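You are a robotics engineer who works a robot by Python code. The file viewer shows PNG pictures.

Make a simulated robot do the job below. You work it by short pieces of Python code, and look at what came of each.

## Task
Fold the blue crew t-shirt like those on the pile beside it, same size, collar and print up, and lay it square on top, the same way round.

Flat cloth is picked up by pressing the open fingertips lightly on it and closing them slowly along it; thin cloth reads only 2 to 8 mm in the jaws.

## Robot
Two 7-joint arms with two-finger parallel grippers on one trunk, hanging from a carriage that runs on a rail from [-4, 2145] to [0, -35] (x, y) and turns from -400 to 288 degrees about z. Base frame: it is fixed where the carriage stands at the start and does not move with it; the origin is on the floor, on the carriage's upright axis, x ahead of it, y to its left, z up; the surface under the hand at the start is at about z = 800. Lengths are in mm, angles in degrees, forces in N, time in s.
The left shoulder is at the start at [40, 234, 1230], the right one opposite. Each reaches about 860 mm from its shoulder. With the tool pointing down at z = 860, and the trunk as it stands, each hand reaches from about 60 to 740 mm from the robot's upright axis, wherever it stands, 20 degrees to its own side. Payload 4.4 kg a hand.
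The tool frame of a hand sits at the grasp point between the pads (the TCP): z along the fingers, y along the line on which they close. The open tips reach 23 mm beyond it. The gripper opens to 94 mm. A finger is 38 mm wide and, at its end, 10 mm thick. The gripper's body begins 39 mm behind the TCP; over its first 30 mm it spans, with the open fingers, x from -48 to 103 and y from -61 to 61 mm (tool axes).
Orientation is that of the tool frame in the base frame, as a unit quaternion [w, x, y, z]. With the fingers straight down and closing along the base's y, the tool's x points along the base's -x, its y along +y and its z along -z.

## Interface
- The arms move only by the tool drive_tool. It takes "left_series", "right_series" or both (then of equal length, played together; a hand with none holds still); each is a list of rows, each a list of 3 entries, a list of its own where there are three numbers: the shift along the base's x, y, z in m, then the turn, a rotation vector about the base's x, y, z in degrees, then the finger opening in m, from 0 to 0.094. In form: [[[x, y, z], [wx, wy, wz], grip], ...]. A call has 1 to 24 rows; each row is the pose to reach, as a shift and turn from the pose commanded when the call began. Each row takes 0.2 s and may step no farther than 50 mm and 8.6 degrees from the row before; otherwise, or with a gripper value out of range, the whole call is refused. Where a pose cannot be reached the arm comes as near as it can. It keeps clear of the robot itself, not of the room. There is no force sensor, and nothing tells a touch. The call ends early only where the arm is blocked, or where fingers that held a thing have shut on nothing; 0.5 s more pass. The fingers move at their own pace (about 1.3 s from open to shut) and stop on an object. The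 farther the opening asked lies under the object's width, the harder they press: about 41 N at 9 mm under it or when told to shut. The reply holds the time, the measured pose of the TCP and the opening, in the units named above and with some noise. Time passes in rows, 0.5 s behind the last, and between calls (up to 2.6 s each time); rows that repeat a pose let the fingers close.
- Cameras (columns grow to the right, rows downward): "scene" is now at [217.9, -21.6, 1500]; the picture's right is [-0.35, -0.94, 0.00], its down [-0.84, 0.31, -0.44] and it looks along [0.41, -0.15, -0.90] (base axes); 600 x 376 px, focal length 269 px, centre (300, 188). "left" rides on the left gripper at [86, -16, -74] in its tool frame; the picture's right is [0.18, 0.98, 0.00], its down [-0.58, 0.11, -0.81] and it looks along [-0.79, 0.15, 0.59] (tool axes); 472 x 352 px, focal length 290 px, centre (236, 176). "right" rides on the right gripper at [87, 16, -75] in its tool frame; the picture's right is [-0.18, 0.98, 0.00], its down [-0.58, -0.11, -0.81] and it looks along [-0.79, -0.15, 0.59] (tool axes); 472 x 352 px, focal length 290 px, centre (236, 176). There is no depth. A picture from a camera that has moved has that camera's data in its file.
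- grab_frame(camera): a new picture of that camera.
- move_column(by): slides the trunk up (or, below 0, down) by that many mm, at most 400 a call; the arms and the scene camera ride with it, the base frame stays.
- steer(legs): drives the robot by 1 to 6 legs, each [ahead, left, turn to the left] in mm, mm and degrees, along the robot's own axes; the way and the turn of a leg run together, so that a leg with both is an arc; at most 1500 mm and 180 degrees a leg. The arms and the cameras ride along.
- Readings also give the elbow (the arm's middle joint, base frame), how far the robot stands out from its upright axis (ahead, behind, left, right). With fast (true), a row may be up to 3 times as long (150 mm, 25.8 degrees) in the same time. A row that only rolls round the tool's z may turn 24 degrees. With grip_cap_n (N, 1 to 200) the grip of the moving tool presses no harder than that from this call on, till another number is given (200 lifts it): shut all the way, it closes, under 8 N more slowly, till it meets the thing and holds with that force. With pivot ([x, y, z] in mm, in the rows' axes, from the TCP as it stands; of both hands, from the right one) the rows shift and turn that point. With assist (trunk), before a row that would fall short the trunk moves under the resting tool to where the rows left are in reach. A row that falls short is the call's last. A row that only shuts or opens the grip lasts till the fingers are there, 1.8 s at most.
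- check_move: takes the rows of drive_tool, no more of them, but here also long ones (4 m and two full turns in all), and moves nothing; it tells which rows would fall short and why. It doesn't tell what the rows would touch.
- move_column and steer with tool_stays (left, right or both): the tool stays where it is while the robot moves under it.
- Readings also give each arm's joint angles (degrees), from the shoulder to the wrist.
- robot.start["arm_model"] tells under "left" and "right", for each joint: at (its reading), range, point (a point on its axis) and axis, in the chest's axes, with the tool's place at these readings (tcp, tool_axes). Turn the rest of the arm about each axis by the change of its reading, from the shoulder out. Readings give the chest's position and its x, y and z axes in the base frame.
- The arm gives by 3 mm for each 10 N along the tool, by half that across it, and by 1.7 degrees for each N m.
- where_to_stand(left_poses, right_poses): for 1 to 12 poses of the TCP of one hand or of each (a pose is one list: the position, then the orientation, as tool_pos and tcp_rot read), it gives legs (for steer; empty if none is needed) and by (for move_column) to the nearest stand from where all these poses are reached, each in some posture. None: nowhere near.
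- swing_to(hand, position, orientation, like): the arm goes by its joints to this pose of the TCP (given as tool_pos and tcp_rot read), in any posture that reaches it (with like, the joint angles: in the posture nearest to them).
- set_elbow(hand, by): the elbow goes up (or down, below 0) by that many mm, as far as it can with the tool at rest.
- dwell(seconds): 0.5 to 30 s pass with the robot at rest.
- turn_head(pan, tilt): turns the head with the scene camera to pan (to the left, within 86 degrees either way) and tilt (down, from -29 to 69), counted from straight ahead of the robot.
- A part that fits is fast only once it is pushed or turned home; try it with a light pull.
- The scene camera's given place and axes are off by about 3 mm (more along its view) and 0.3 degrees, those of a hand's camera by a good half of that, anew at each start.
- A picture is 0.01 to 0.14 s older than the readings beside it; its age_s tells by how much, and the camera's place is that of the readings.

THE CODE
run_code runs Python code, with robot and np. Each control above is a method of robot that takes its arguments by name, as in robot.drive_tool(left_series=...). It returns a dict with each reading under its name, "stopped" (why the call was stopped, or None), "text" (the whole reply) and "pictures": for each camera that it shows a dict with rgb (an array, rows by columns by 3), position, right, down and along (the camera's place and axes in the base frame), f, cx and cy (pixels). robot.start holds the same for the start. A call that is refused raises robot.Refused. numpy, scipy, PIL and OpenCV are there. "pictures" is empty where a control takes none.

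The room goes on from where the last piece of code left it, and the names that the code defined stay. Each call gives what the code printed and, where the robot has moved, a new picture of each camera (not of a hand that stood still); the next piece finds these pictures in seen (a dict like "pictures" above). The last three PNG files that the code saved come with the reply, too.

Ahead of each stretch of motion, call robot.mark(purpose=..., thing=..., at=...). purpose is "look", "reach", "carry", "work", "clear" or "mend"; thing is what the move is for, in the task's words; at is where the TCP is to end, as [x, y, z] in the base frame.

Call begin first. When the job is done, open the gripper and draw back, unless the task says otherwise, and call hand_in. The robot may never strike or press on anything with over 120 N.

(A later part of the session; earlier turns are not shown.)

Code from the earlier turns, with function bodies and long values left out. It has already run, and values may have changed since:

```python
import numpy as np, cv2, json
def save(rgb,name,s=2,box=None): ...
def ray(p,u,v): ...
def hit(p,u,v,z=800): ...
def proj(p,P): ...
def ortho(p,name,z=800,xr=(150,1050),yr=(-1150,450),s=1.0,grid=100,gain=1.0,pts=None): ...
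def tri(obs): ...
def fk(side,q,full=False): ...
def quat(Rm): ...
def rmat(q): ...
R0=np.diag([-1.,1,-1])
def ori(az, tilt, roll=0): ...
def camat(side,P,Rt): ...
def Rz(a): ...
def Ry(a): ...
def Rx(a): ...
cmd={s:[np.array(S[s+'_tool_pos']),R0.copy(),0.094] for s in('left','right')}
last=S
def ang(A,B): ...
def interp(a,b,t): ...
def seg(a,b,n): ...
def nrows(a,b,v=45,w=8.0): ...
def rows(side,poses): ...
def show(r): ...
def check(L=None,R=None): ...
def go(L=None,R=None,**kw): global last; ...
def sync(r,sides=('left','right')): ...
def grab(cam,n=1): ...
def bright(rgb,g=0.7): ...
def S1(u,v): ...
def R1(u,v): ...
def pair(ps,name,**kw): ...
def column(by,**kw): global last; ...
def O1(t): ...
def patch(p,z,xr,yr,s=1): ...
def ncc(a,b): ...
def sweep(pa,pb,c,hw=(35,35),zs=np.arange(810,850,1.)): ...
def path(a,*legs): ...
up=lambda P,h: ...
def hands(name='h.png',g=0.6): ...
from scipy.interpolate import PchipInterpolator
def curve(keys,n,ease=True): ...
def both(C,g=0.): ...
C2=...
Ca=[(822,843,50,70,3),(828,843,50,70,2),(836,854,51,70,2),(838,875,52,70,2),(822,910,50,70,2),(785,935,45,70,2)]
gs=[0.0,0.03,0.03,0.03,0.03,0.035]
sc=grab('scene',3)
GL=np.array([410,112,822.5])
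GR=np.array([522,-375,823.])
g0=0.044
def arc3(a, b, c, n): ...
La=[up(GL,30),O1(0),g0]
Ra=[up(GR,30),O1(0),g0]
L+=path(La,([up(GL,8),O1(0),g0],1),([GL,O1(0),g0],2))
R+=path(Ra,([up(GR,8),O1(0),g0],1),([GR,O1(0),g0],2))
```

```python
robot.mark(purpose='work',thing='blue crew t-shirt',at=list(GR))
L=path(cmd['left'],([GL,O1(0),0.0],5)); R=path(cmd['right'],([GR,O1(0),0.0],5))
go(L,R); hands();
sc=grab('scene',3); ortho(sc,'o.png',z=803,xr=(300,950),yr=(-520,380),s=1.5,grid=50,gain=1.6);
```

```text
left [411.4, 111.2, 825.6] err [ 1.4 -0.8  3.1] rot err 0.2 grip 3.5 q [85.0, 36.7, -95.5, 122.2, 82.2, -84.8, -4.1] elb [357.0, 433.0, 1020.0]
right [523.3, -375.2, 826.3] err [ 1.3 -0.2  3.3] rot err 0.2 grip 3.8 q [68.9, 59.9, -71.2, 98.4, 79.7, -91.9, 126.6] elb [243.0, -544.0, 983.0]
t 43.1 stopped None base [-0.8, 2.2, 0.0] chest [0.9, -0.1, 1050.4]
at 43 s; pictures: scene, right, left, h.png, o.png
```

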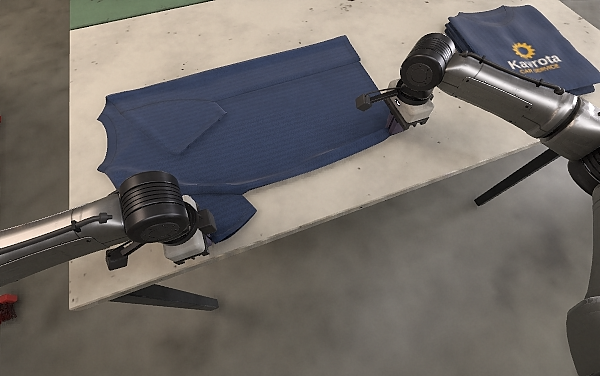

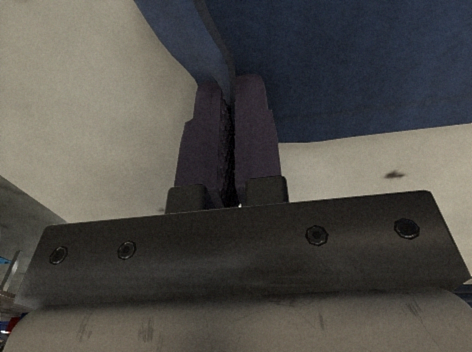

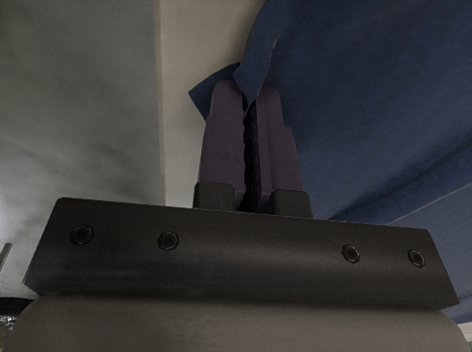

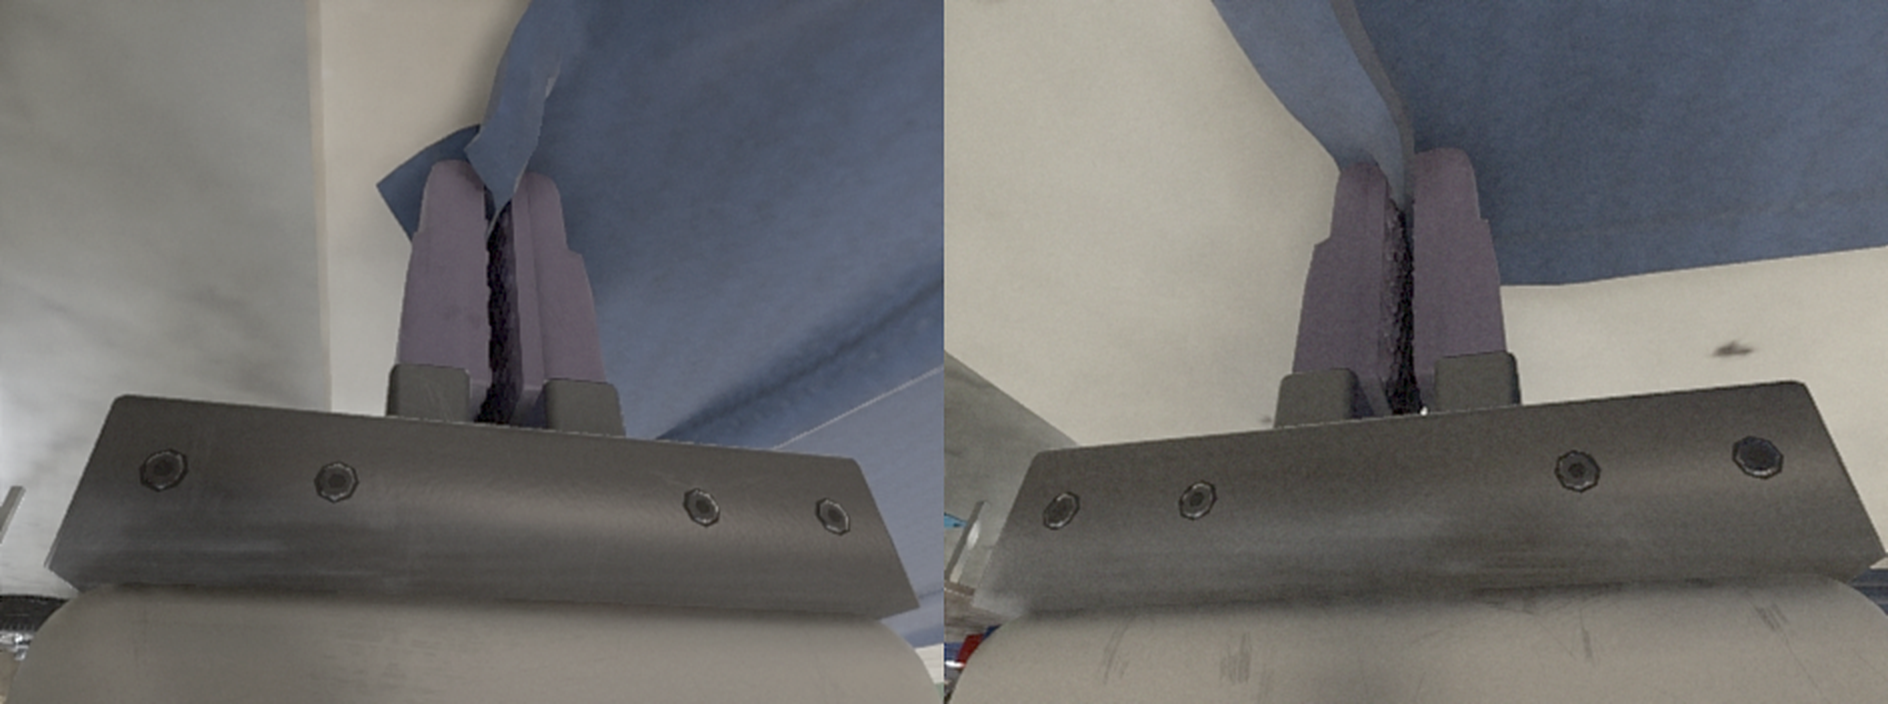

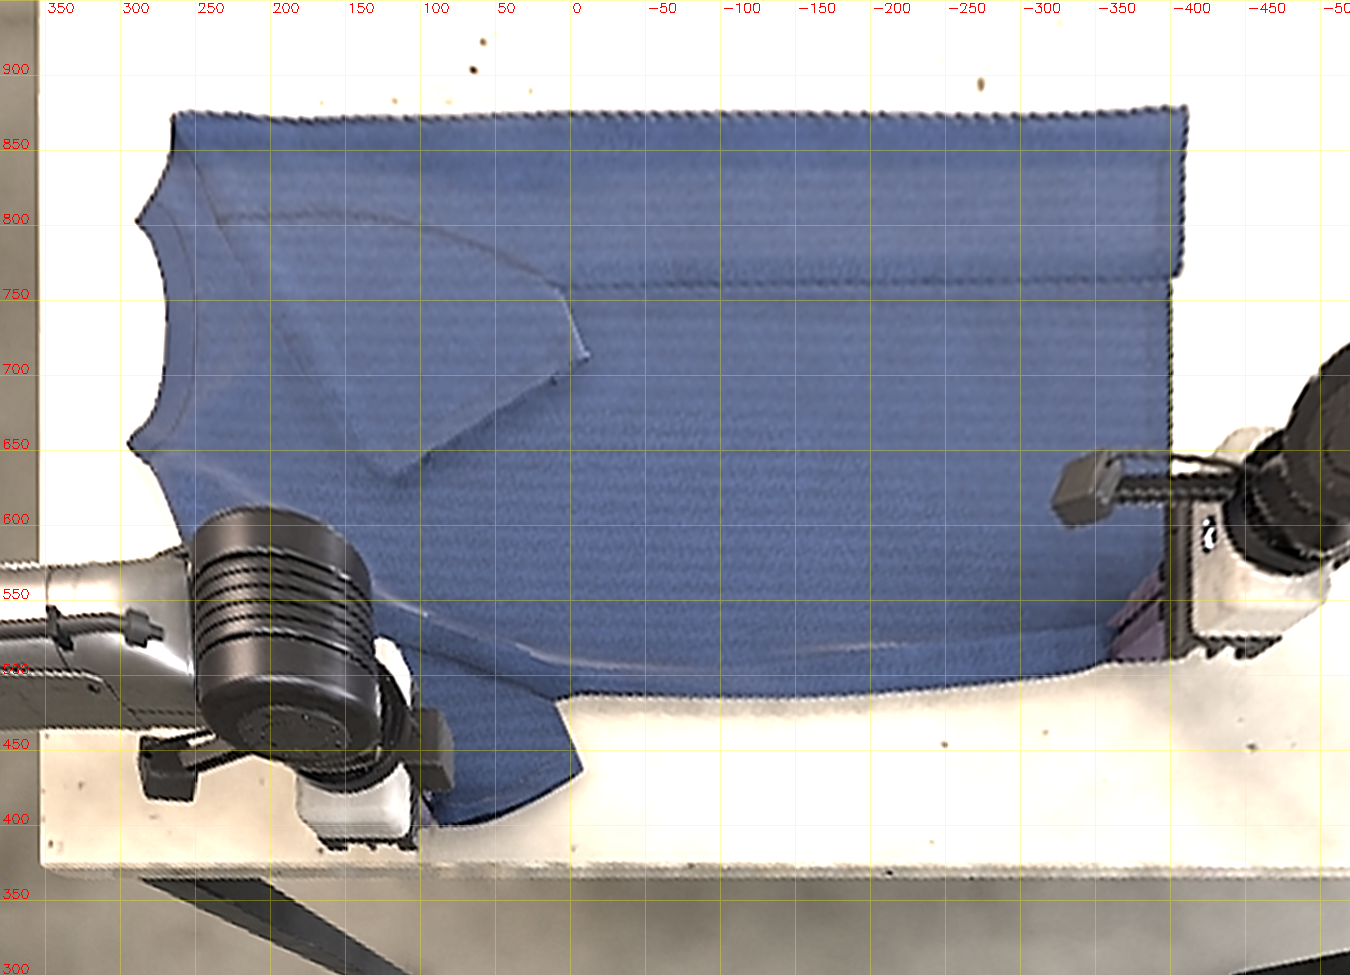

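```python
def keyed(keys,ns):
    # smooth curve through keys (index-parametrised), ns rows per leg
    K=np.array(keys,float); t=np.r_[0,np.cumsum(ns)]
    return PchipInterpolator(t,K)(np.arange(1,t[-1]+1))
ns=[2,2,2,2,2,2]
CL=keyed([(410,112,823,0),(390,113,850,0),(345,114,875,0),(298,115,905,0),(308,115,962,0),(370,115,1006,-3),(450,115,1022,-10)],ns)
CR=keyed([(522,-375,823,0),(502,-376,845,0),(452,-377,860,0),(392,-378,868,0),(394,-378,890,0),(418,-378,907,-3),(450,-378,914,-10)],ns)
mk=lambda C,g=0.:[[np.array(c[:3]),O1(c[3]),g] for c in C]
L=mk(CL);R=mk(CR); check(L,R)
robot.mark(purpose='work',thing='blue crew t-shirt',at=[450,-378,914])
go(L,R); hands()
sc=grab('scene',3); ortho(sc,'o.png',z=803,xr=(300,950),yr=(-520,380),s=1.5,grid=50,gain=1.6);
```

```text
every row is in reach
left [450.8, 114.4, 1022.7] err [ 0.8 -0.6  0.7] rot err 0.1 grip 3.5 q [100.9, 33.2, -82.3, 105.7, 112.7, -103.1, -13.7] elb [364.0, 413.0, 1116.0]
right [450.7, -378.7, 915.3] err [ 0.7 -0.7  1.3] rot err 0.3 grip 3.8 q [76.6, 66.2, -68.9, 108.4, 94.3, -107.5, 132.5] elb [216.0, -565.0, 1019.0]
t 46.6 stopped None base [-0.8, 2.2, 0.0] chest [0.2, -0.1, 1049.4]
at 47 s; pictures: scene, right, left, h.png, o.png
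```

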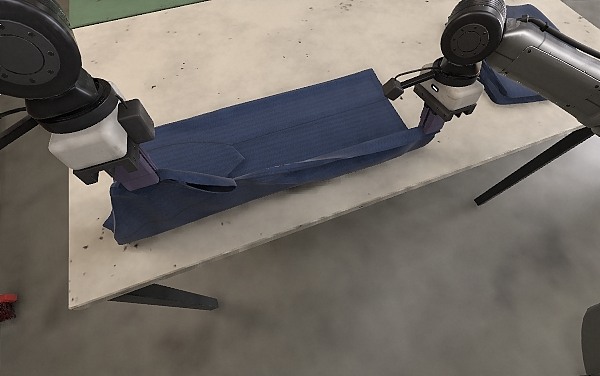

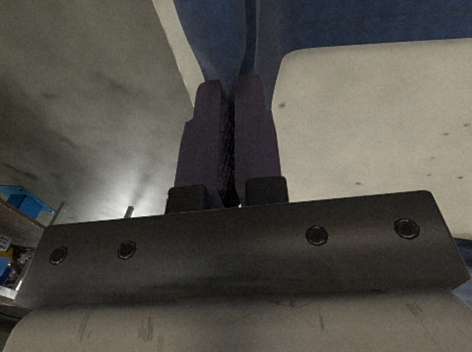

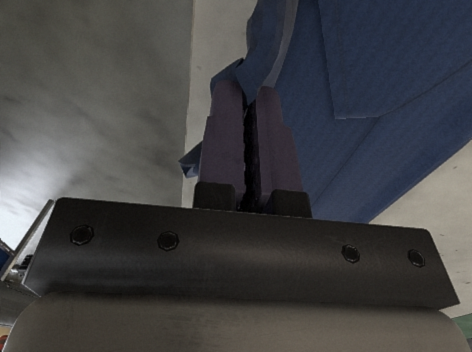

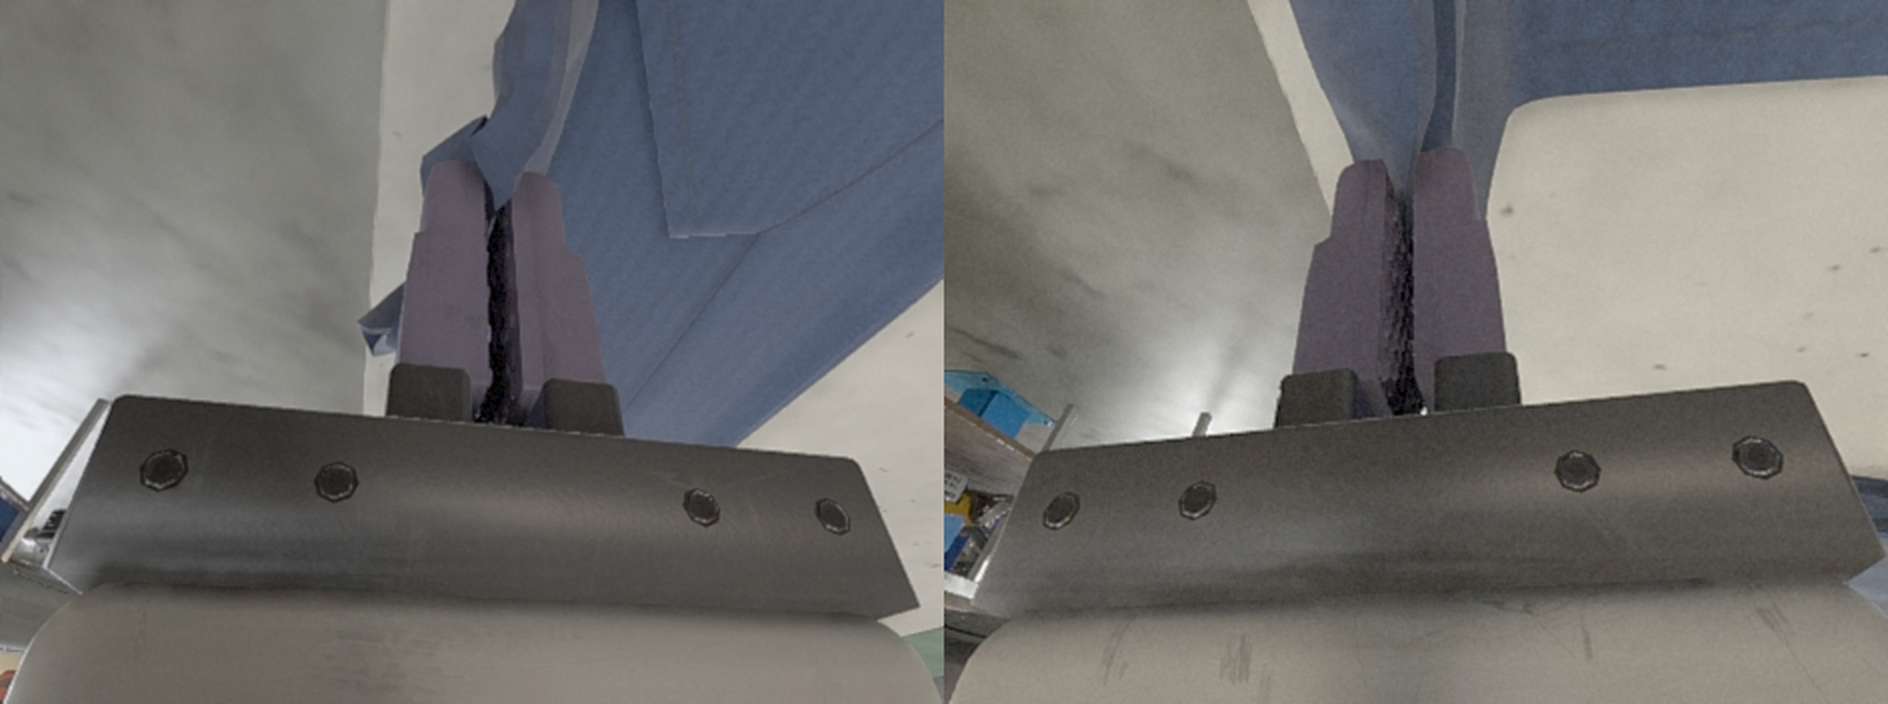

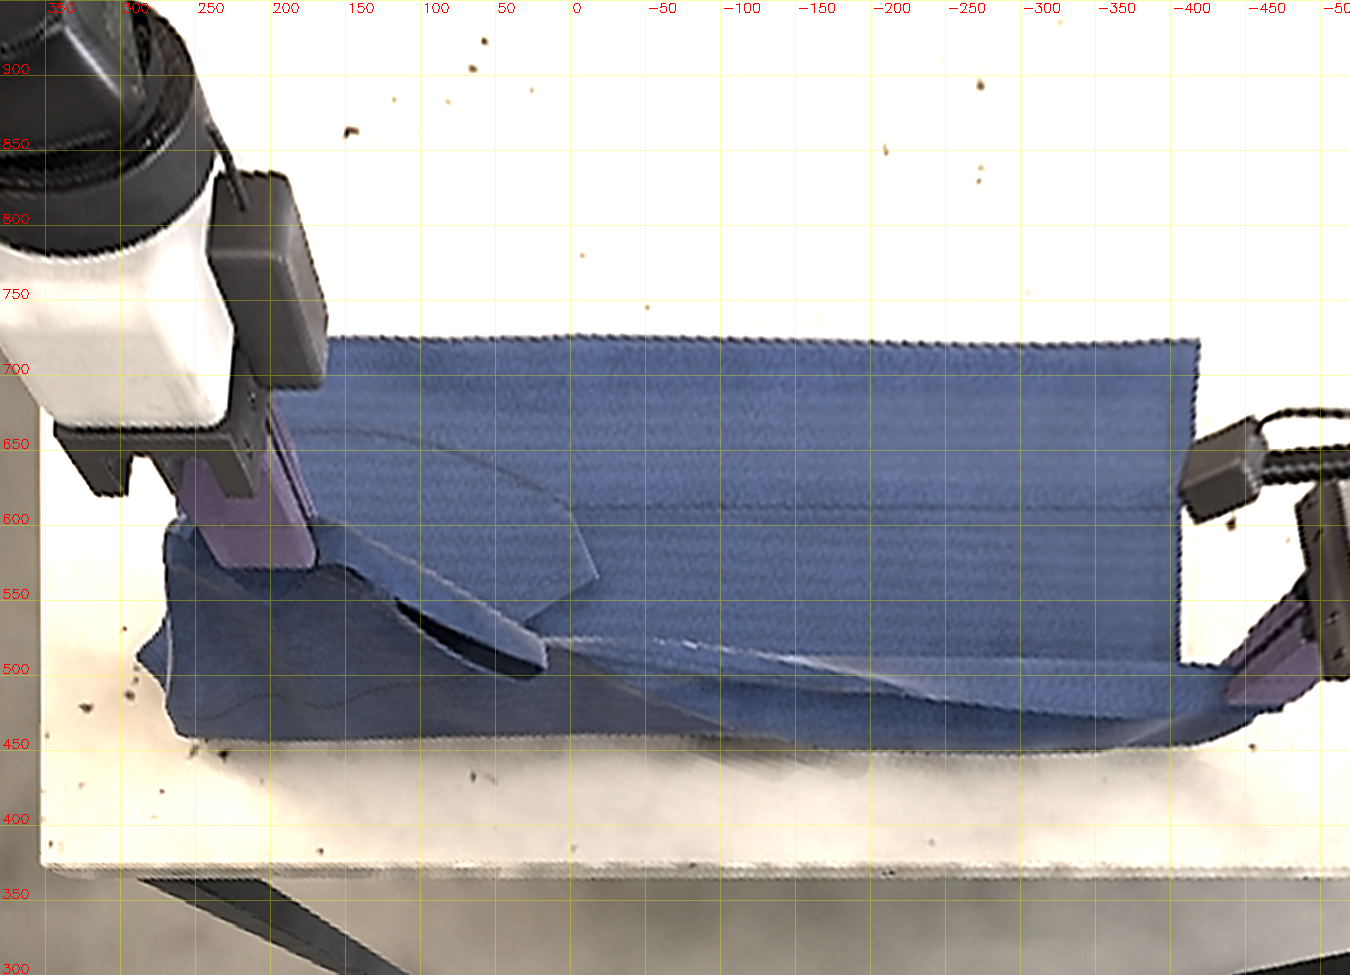

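```python
ns=[3,3,3]
CL=keyed([(450,115,1022,-10),(522,116,982,-19),(592,116,910,-28),(630,115,843,-35)],ns)
CR=keyed([(450,-378,914,-10),(479,-379,892,-19),(503,-379,863,-28),(517,-379,838,-35)],ns)
L=mk(CL);R=mk(CR); check(L,R)
robot.mark(purpose='work',thing='blue crew t-shirt',at=[517,-379,838])
go(L,R); hands()
sc=grab('scene',3); ortho(sc,'o.png',z=806,xr=(340,800),yr=(-520,380),s=1.8,grid=50,gain=1.6);
```

```text
every row is in reach
left [629.6, 114.0, 843.1] err [-0.4 -1.   0.1] rot err 0.1 grip 3.5 q [86.0, 1.6, -100.1, 25.2, 112.0, -114.1, -64.2] elb [414.0, 214.0, 1017.0]
right [517.1, -380.0, 838.0] err [ 0.1 -1.   0. ] rot err 0.1 grip 3.8 q [86.8, 48.8, -97.7, 75.3, 106.5, -110.9, 118.2] elb [310.0, -496.0, 1029.0]
t 50.0 stopped None base [-0.8, 2.2, 0.0] chest [0.0, 0.0, 1048.2]
at 50 s; pictures: scene, right, left, h.png, o.png
```

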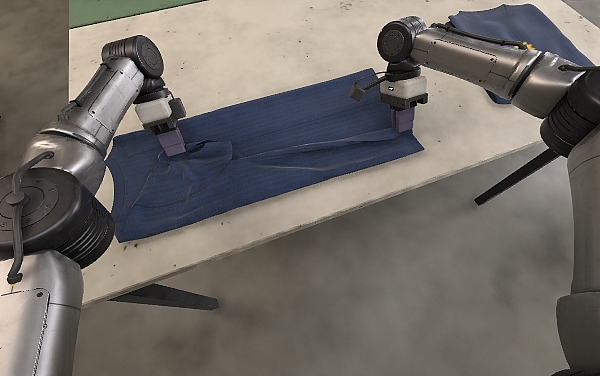

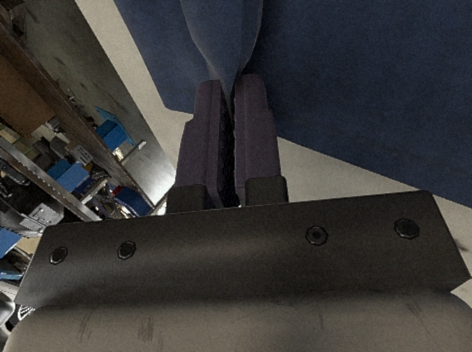

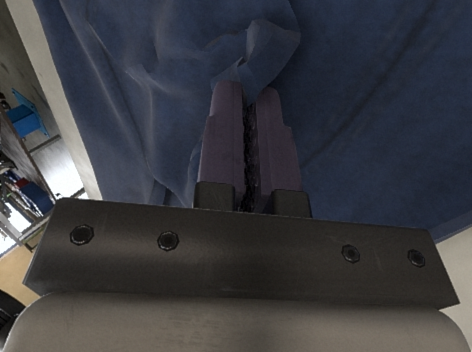

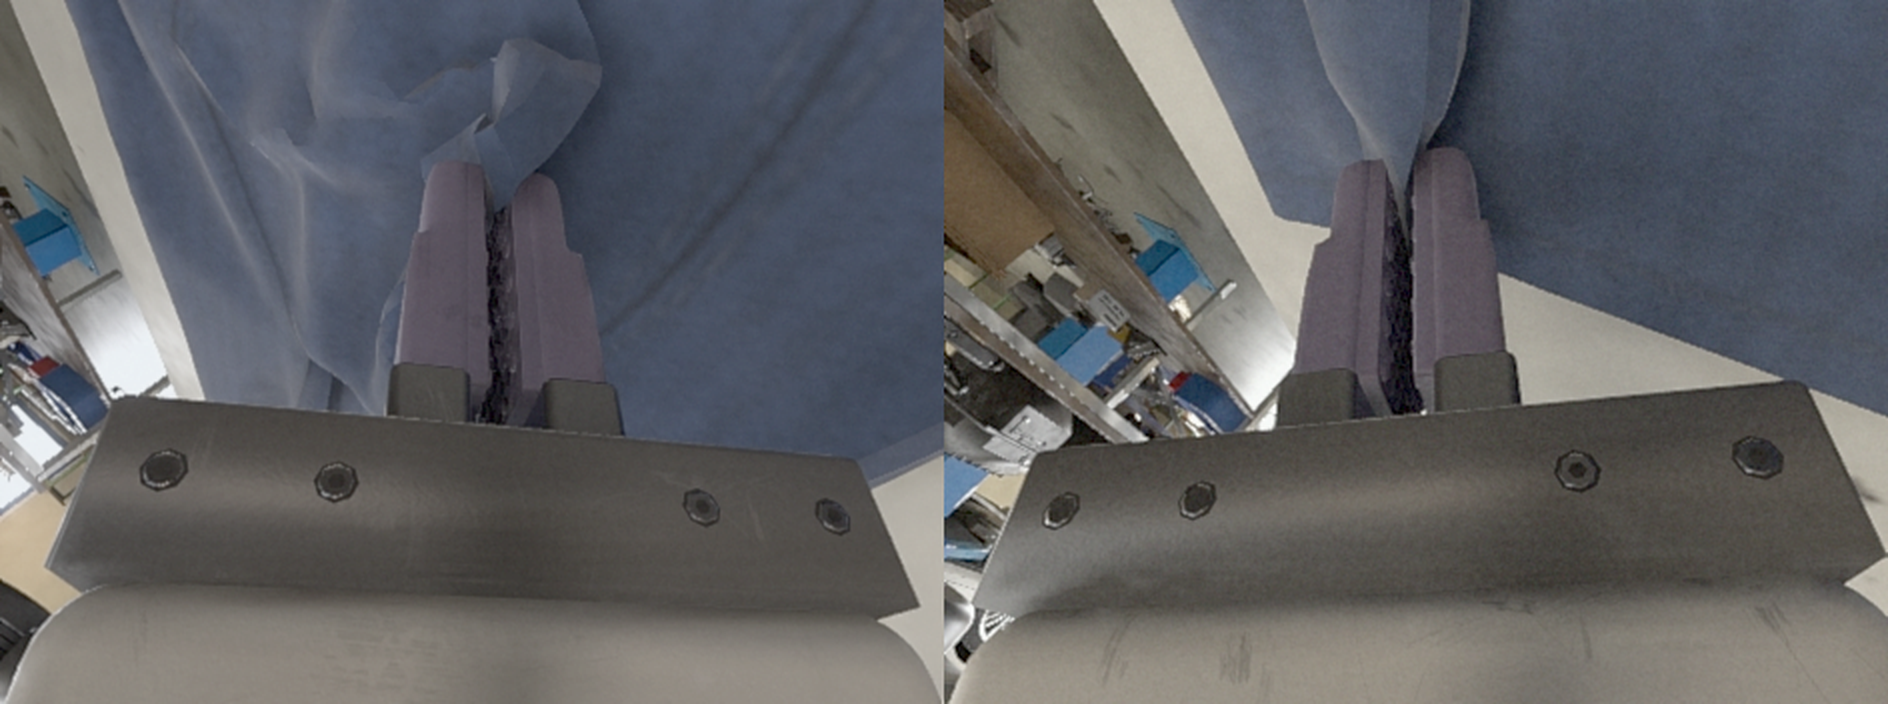

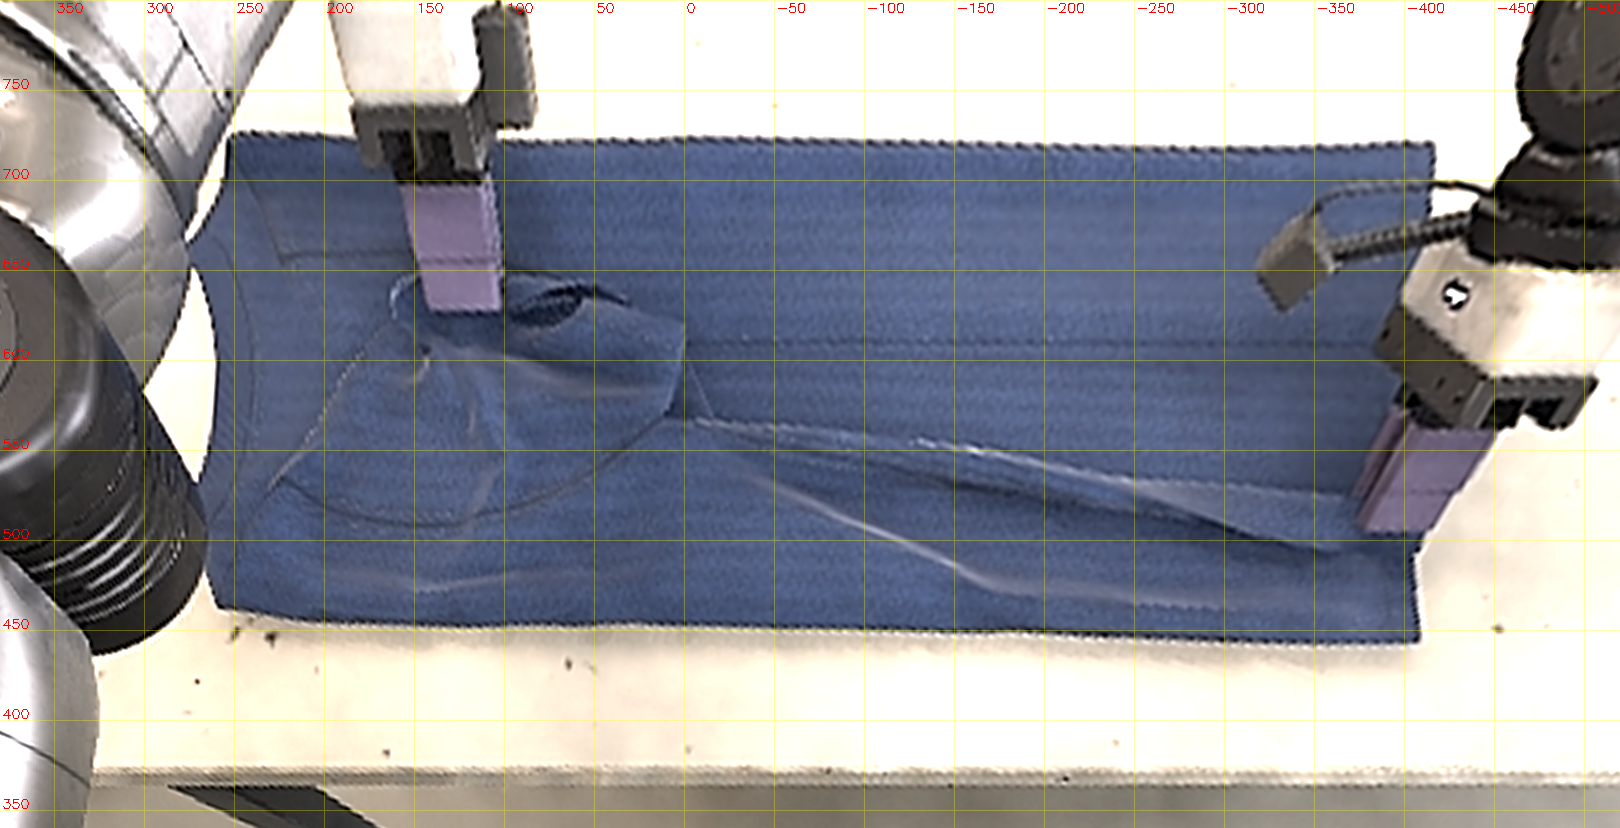

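```python
L=[[np.array([624,112,840.]),O1(-35),0.],[np.array([624,112,840.]),O1(-35),0.03]]+mk([(630,112,858,-29),(634,114,890,-21),(634,118,925,-13),(630,125,955,-6)],0.03)
R=[[np.array([514,-377,837.]),O1(-35),0.],[np.array([514,-377,837.]),O1(-35),0.03]]+mk([(524,-377,855,-30),(534,-377,887,-22),(538,-377,922,-14),(536,-377,952,-6)],0.03)
check(L,R)
robot.mark(purpose='clear',thing='blue crew t-shirt',at=[536,-377,952])
go(L,R); hands()
sc=grab('scene',3); ortho(sc,'o.png',z=806,xr=(340,800),yr=(-520,380),s=1.8,grid=50,gain=1.6);
```

```text
every row is in reach
left [629.2, 123.6, 955.0] err [-0.8 -1.4  0. ] rot err 0.2 grip 29.4 q [100.0, 20.4, -97.3, 67.0, 104.2, -94.3, -43.9] elb [397.0, 336.0, 1109.0]
right [536.5, -377.6, 952.0] err [ 0.5 -0.6  0. ] rot err 0.2 grip 29.8 q [101.8, 57.1, -96.9, 91.0, 99.7, -97.8, 124.0] elb [266.0, -532.0, 1093.0]
t 52.7 stopped None base [-0.8, 2.2, 0.0] chest [0.1, 0.0, 1050.4]
at 53 s; pictures: scene, right, left, h.png, o.png
```

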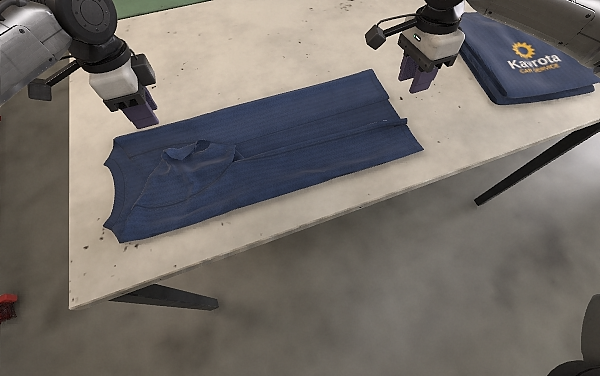

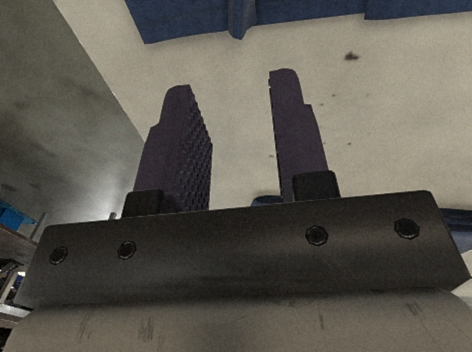

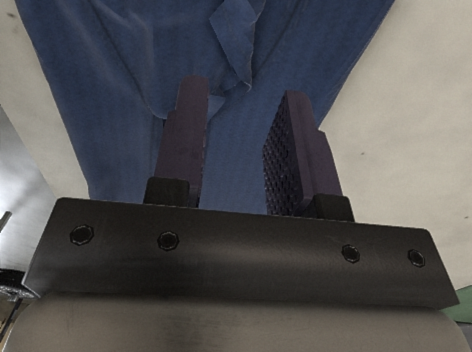

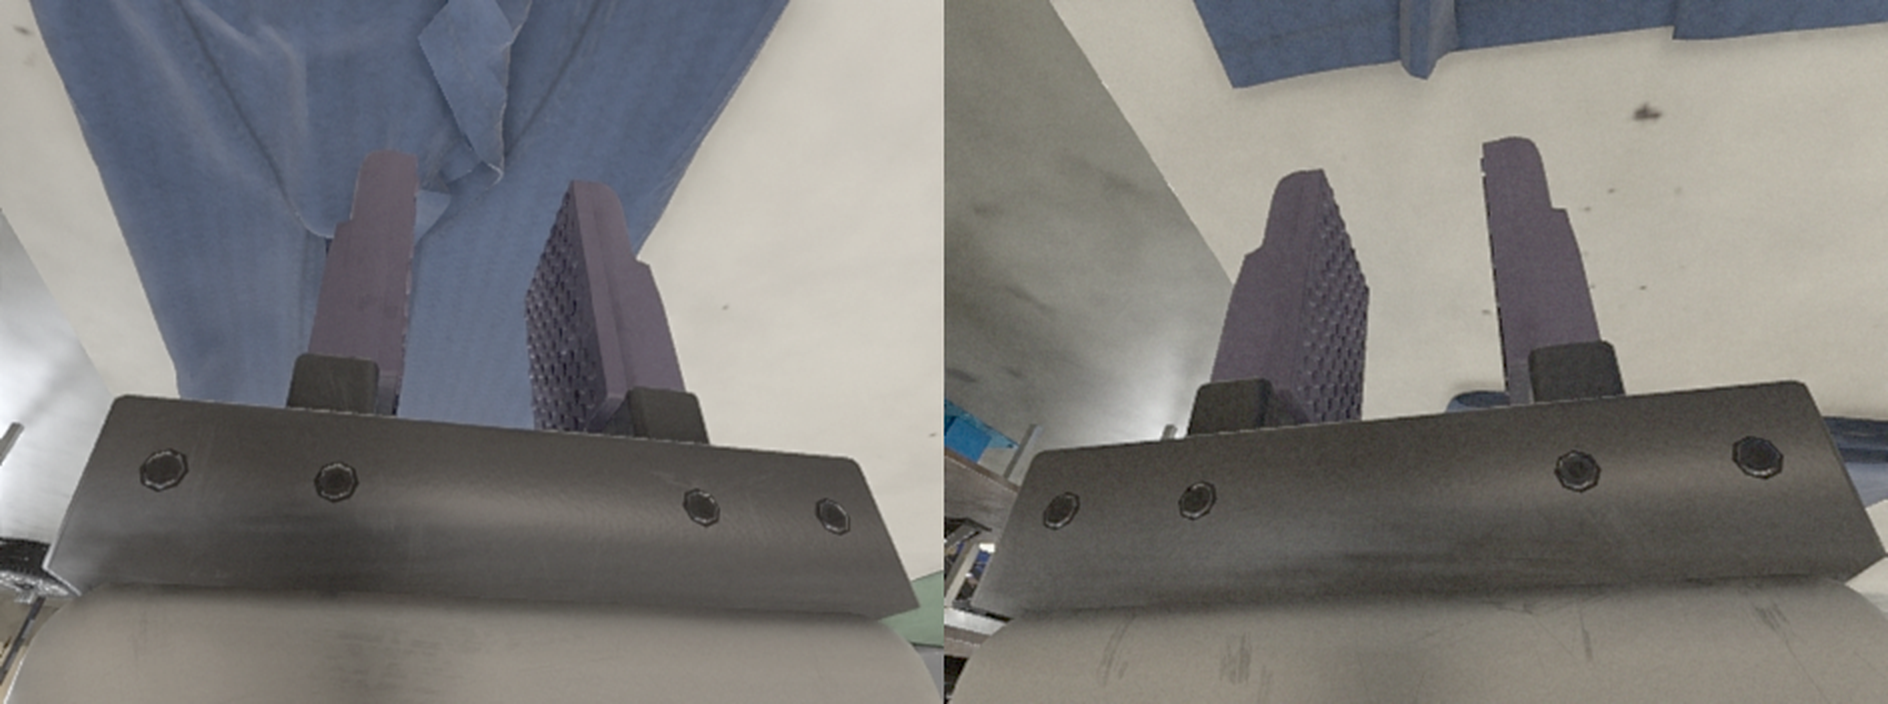

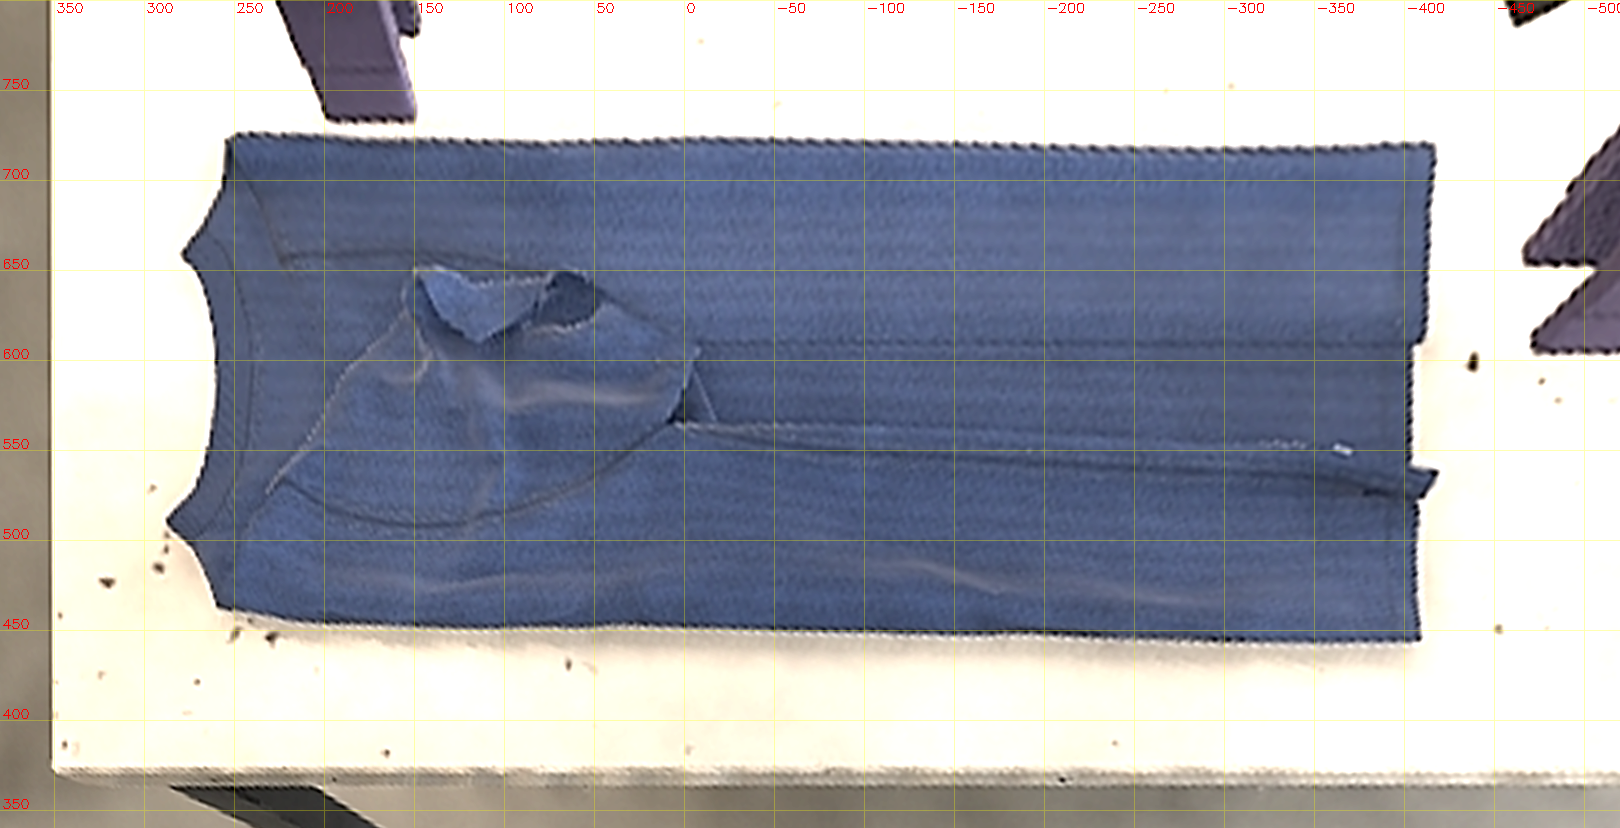

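```python
sc5=grab('scene',4); rc5=grab('right',4); lc5=grab('left',4)
print('near hem corner',hit(rc5,145,43.5,805).round(1),'body hem',hit(rc5,300,20,803).round(1),hit(rc5,364,12,803).round(1),'far flap',hit(rc5,365,19.5,807).round(1),hit(rc5,470,13,807).round(1))
print('table edge',hit(rc5,54,0,800).round(1),hit(rc5,145,143,800).round(1))
ortho(rc5,'a.png',z=805,xr=(340,760),yr=(-520,-330),s=3,grid=50,gain=1.6)
ortho(lc5,'b.png',z=806,xr=(340,800),yr=(-300,200),s=2,grid=50,gain=1.8)
ortho(sc5,'o.png',z=803,xr=(340,800),yr=(-520,380),s=1.8,grid=50,gain=1.3);
```

```text
near hem corner [ 438.3 -403.8  805. ] body hem [ 563.3 -402.3  803. ] [ 607.3 -402.7  803. ] far flap [ 607.9 -406.   807. ] [ 674.4 -410.6  807. ]
table edge [ 378.9 -363.8  800. ] [ 378.2 -527.5  800. ]
at 53 s; pictures: a.png, b.png, o.png
```

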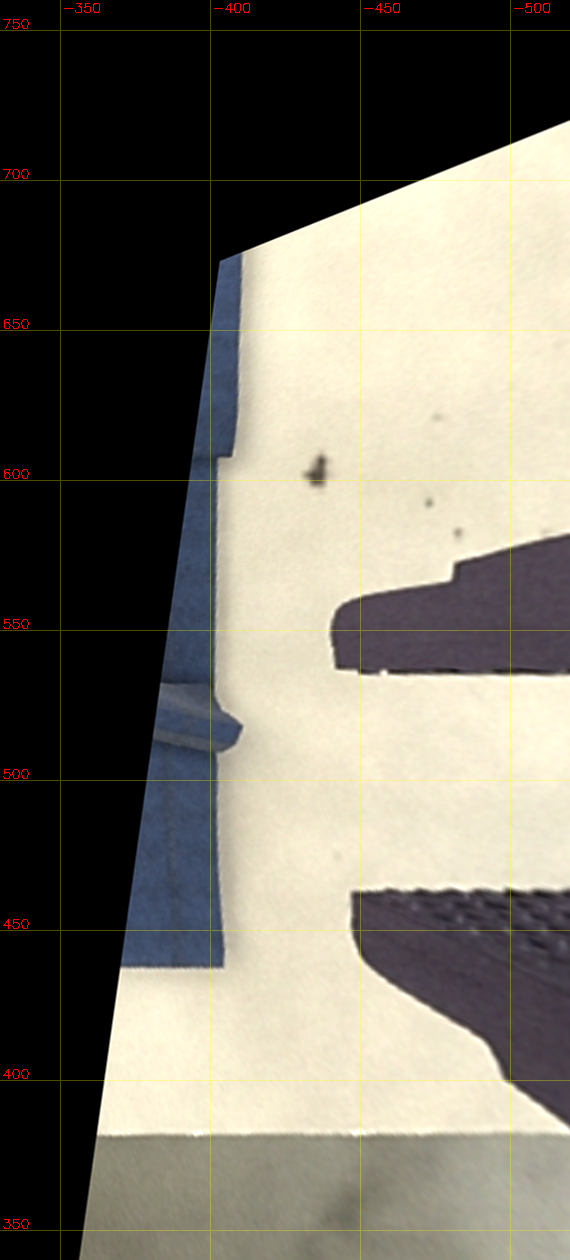

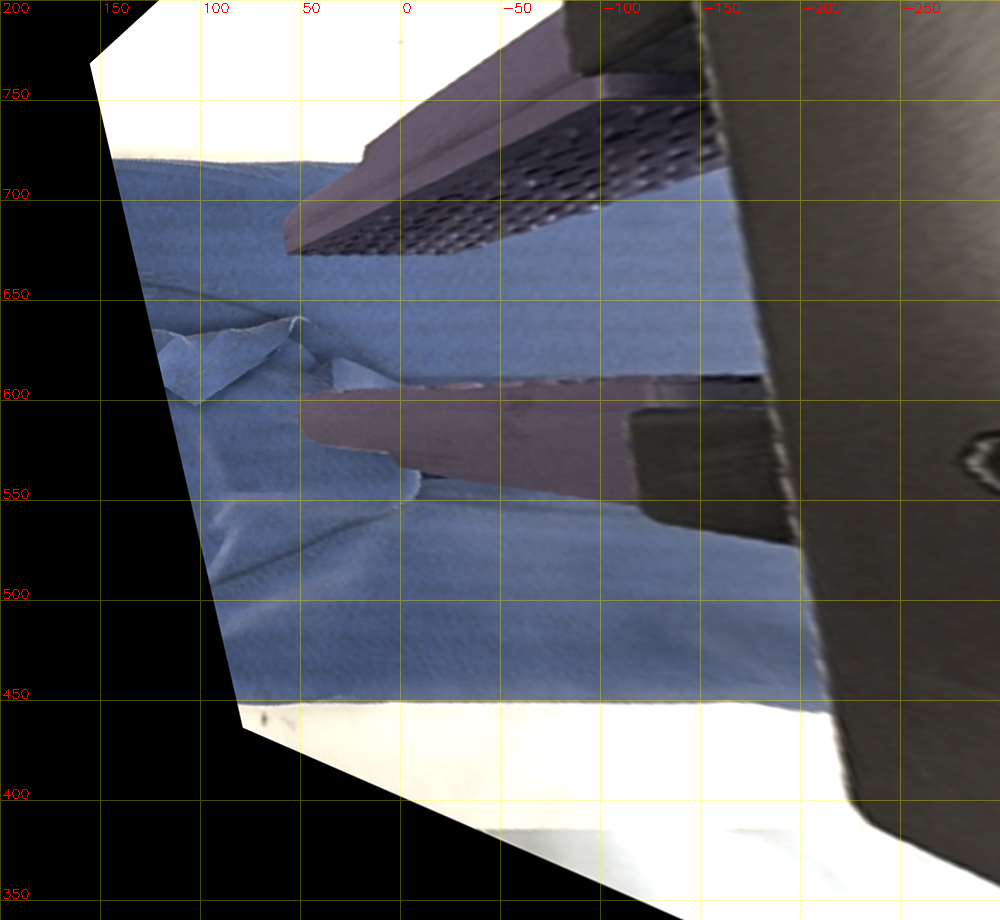

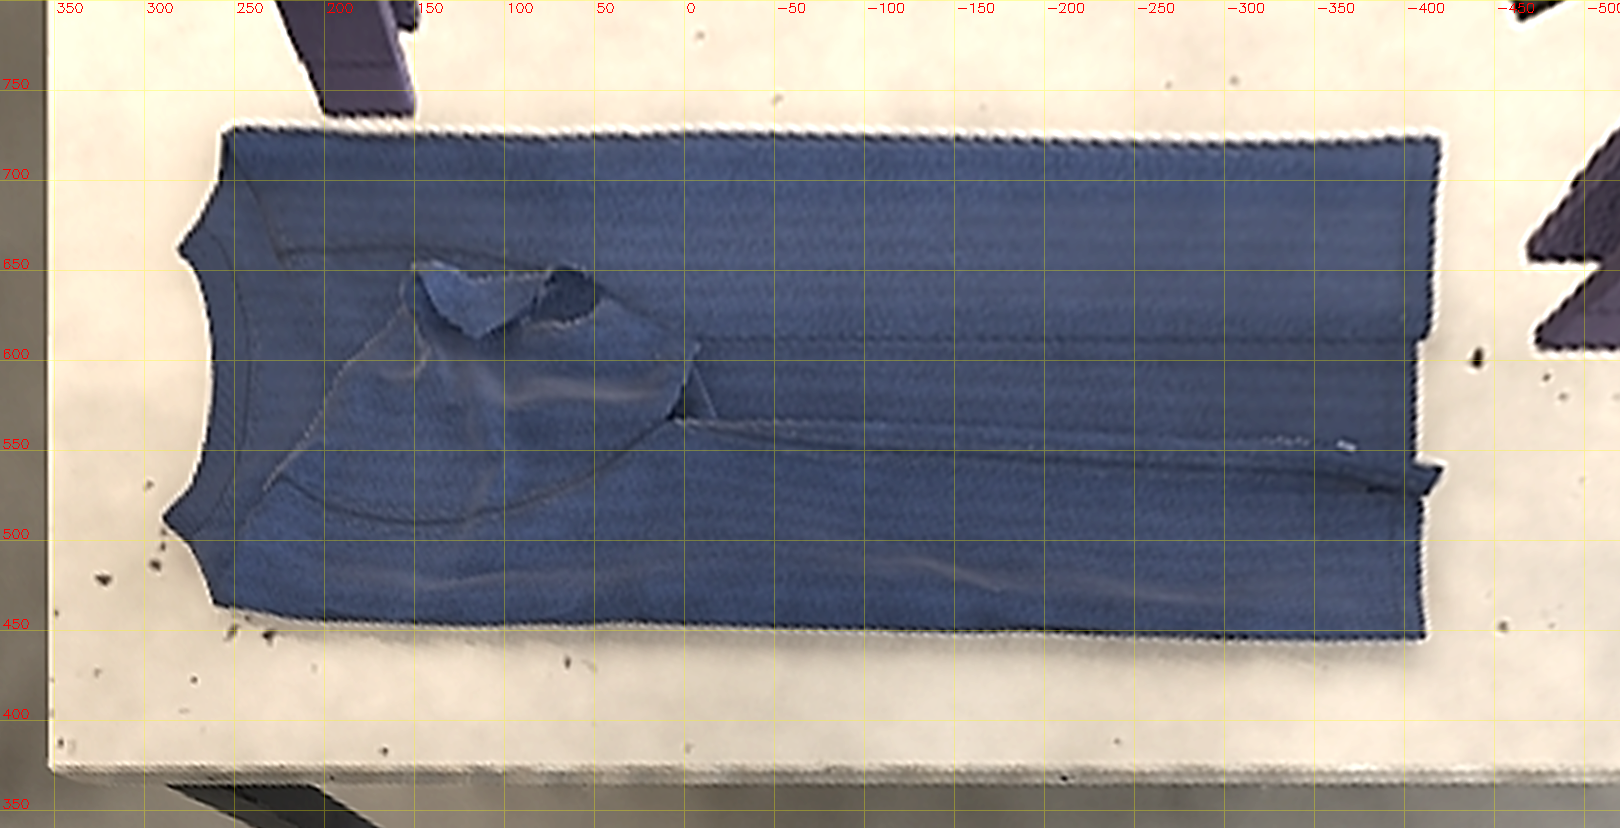

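```python
def steer_to(y,hd,stays=None):
    global last
    x0,y0,h0=last['robot x, y, heading']
    dh=hd-h0; D=np.array([-4*(y+35)/2180-x0,y-y0,0])
    k=1.0 if abs(dh)<1e-3 else np.sinc(np.radians(dh)/2/np.pi)
    a=Rz(-(h0+dh/2))@D/k
    kw={'tool_stays':stays} if stays else {}
    r=robot.steer(legs=[[float(a[0]),float(a[1]),float(dh)]],**kw); last=r
    x1,y1,h1=r['robot x, y, heading']
    for s in('left','right'):
        if stays in (s,'both'): continue
        M=Rz(h1-h0); cmd[s][0]=M@(cmd[s][0]-[x0,y0,0])+[x1,y1,0]; cmd[s][1]=M@cmd[s][1]
    show(r)
    if r['stopped']: print(r['text'])
    return r
GL=np.array([692,-378,825.]); GR=np.array([462,-375,825.]); g0=0.044
L=seg(cmd['left'],[np.array([660,-110,935.]),R0,g0],11); R=seg(cmd['right'],[up(GR,70),R0,g0],11)
for p in L+R: p[2]=g0
check(L,R)
robot.mark(purpose='reach',thing='blue crew t-shirt',at=list(GR))
go(L,R)
r=steer_to(-33,-50,'both'); print(r['text'])
```

```text
left hand would fall short: row 11 (row 11: joint 2 at its end (1 is at the shoulder); short by 13.0 mm and 5.0 degrees; no clear posture reaches the last pose from here; it does with the tool turned by [0.0, -30.0, 0.0] degrees about the base axes; with assist the robot looks for a place from which the rows are in reach)
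left [657.3, -97.3, 936.2] err [-2.7 12.7  1.2] rot err 4.7 grip 43.5 q [95.6, -23.4, -102.4, 10.4, 105.6, -92.5, 28.9] elb [370.0, 57.0, 1076.0]
right [462.4, -374.6, 894.8] err [ 0.4  0.4 -0.2] rot err 0.4 grip 43.8 q [96.0, 69.2, -96.2, 112.1, 91.7, -88.5, 42.4] elb [200.9, -573.0, 1064.0]
t 55.5 stopped None base [-0.8, 2.3, 0.0] chest [0.2, 0.7, 1050.0]
left [657.6, -100.0, 936.2] err [-2.4 10.   1.2] rot err 5.2 grip 43.5 q [110.8, 73.5, -107.7, 101.9, 96.2, -90.8, 72.5] elb [558.0, 212.0, 1089.0]
right [461.2, -377.4, 894.8] err [-0.8 -2.4 -0.2] rot err 0.3 grip 43.8 q [92.5, -7.3, -93.1, 60.5, 93.7, -88.3, 17.6] elb [141.0, -445.0, 1064.0]
t 63.3 stopped None base [-0.3, -33.0, -50.2] chest [0.3, -32.3, 1050.0]
time: 63.3
left_tool_pos: [657.6, -100.0, 936.2]
left_tcp_rot: [0.0, 0.045, 0.999, -0.002]
left_grip_width: 43.5
left_joint angles: [110.8, 73.5, -107.7, 101.9, 96.2, -90.8, 72.5]
left_elbow: [558.0, 212.0, 1089.0]
right_tool_pos: [461.2, -377.4, 894.8]
right_tcp_rot: [0.001, 0.002, 1.0, -0.001]
right_grip_width: 43.8
right_joint angles: [92.5, -7.3, -93.1, 60.5, 93.7, -88.3, 17.6]
right_elbow: [141.0, -445.0, 1064.0]
trunk travel left (down, up): [-187.0, 583.0]
robot x, y, heading: [-0.3, -33.0, -50.2]
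stands out: [620.0, 90.0, 660.0, 300.0]
chest position: [0.3, -32.3, 1050.0]
chest axes: [[0.6404, -0.7681, 0.0], [0.7681, 0.6404, 0.0001], [-0.0001, -0.0001, 1.0]]
head pan, tilt: [-20.5, 64.1]
at 63 s; pictures: scene, right, left
```

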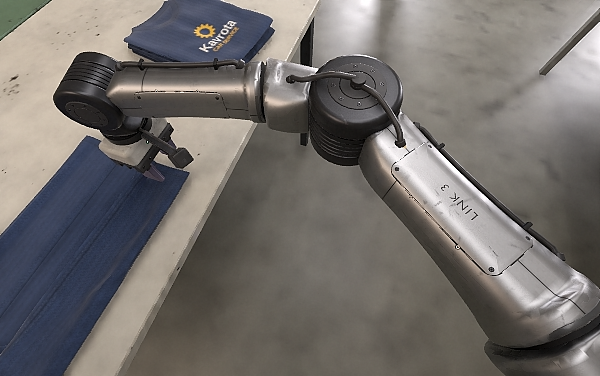

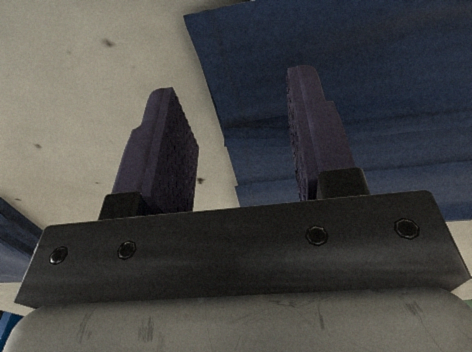

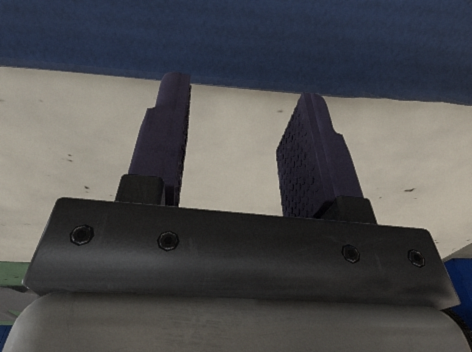

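```python
sync(last)
def ok(L=None,R=None):
    r=check(L,R); assert 'every row is in reach' in r['text']
La=[up(GL,25),R0,g0]; Ra=[up(GR,25),R0,g0]
L=arc3(cmd['left'],[690,-350,935],La,12); R=seg(cmd['right'],Ra,12)
for p in L+R: p[2]=g0
print(max(np.linalg.norm(a[0]-b[0]) for a,b in zip([cmd['left']]+L,L)))
L+=path(La,([up(GL,8),R0,g0],1),([GL,R0,g0],2)); R+=path(Ra,([up(GR,8),R0,g0],1),([GR,R0,g0],2))
ok(L,R)
robot.mark(purpose='reach',thing='blue crew t-shirt',at=list(GL))
go(L,R); hands();
```

```text
40.466673078169286
every row is in reach
left [692.7, -378.7, 827.9] err [ 0.7 -0.7  2.9] rot err 0.3 grip 43.5 q [89.8, 25.3, -105.1, 41.9, 101.5, -80.0, 65.5] elb [533.0, -98.0, 1041.0]
right [462.3, -375.0, 828.0] err [0.3 0.  3. ] rot err 0.3 grip 43.8 q [86.4, -7.9, -95.5, 59.6, 89.4, -83.8, 17.6] elb [143.0, -442.0, 1024.0]
t 66.6 stopped None base [-0.3, -33.0, -50.2] chest [0.8, -32.7, 1050.2]
at 67 s; pictures: scene, right, left, h.png
```

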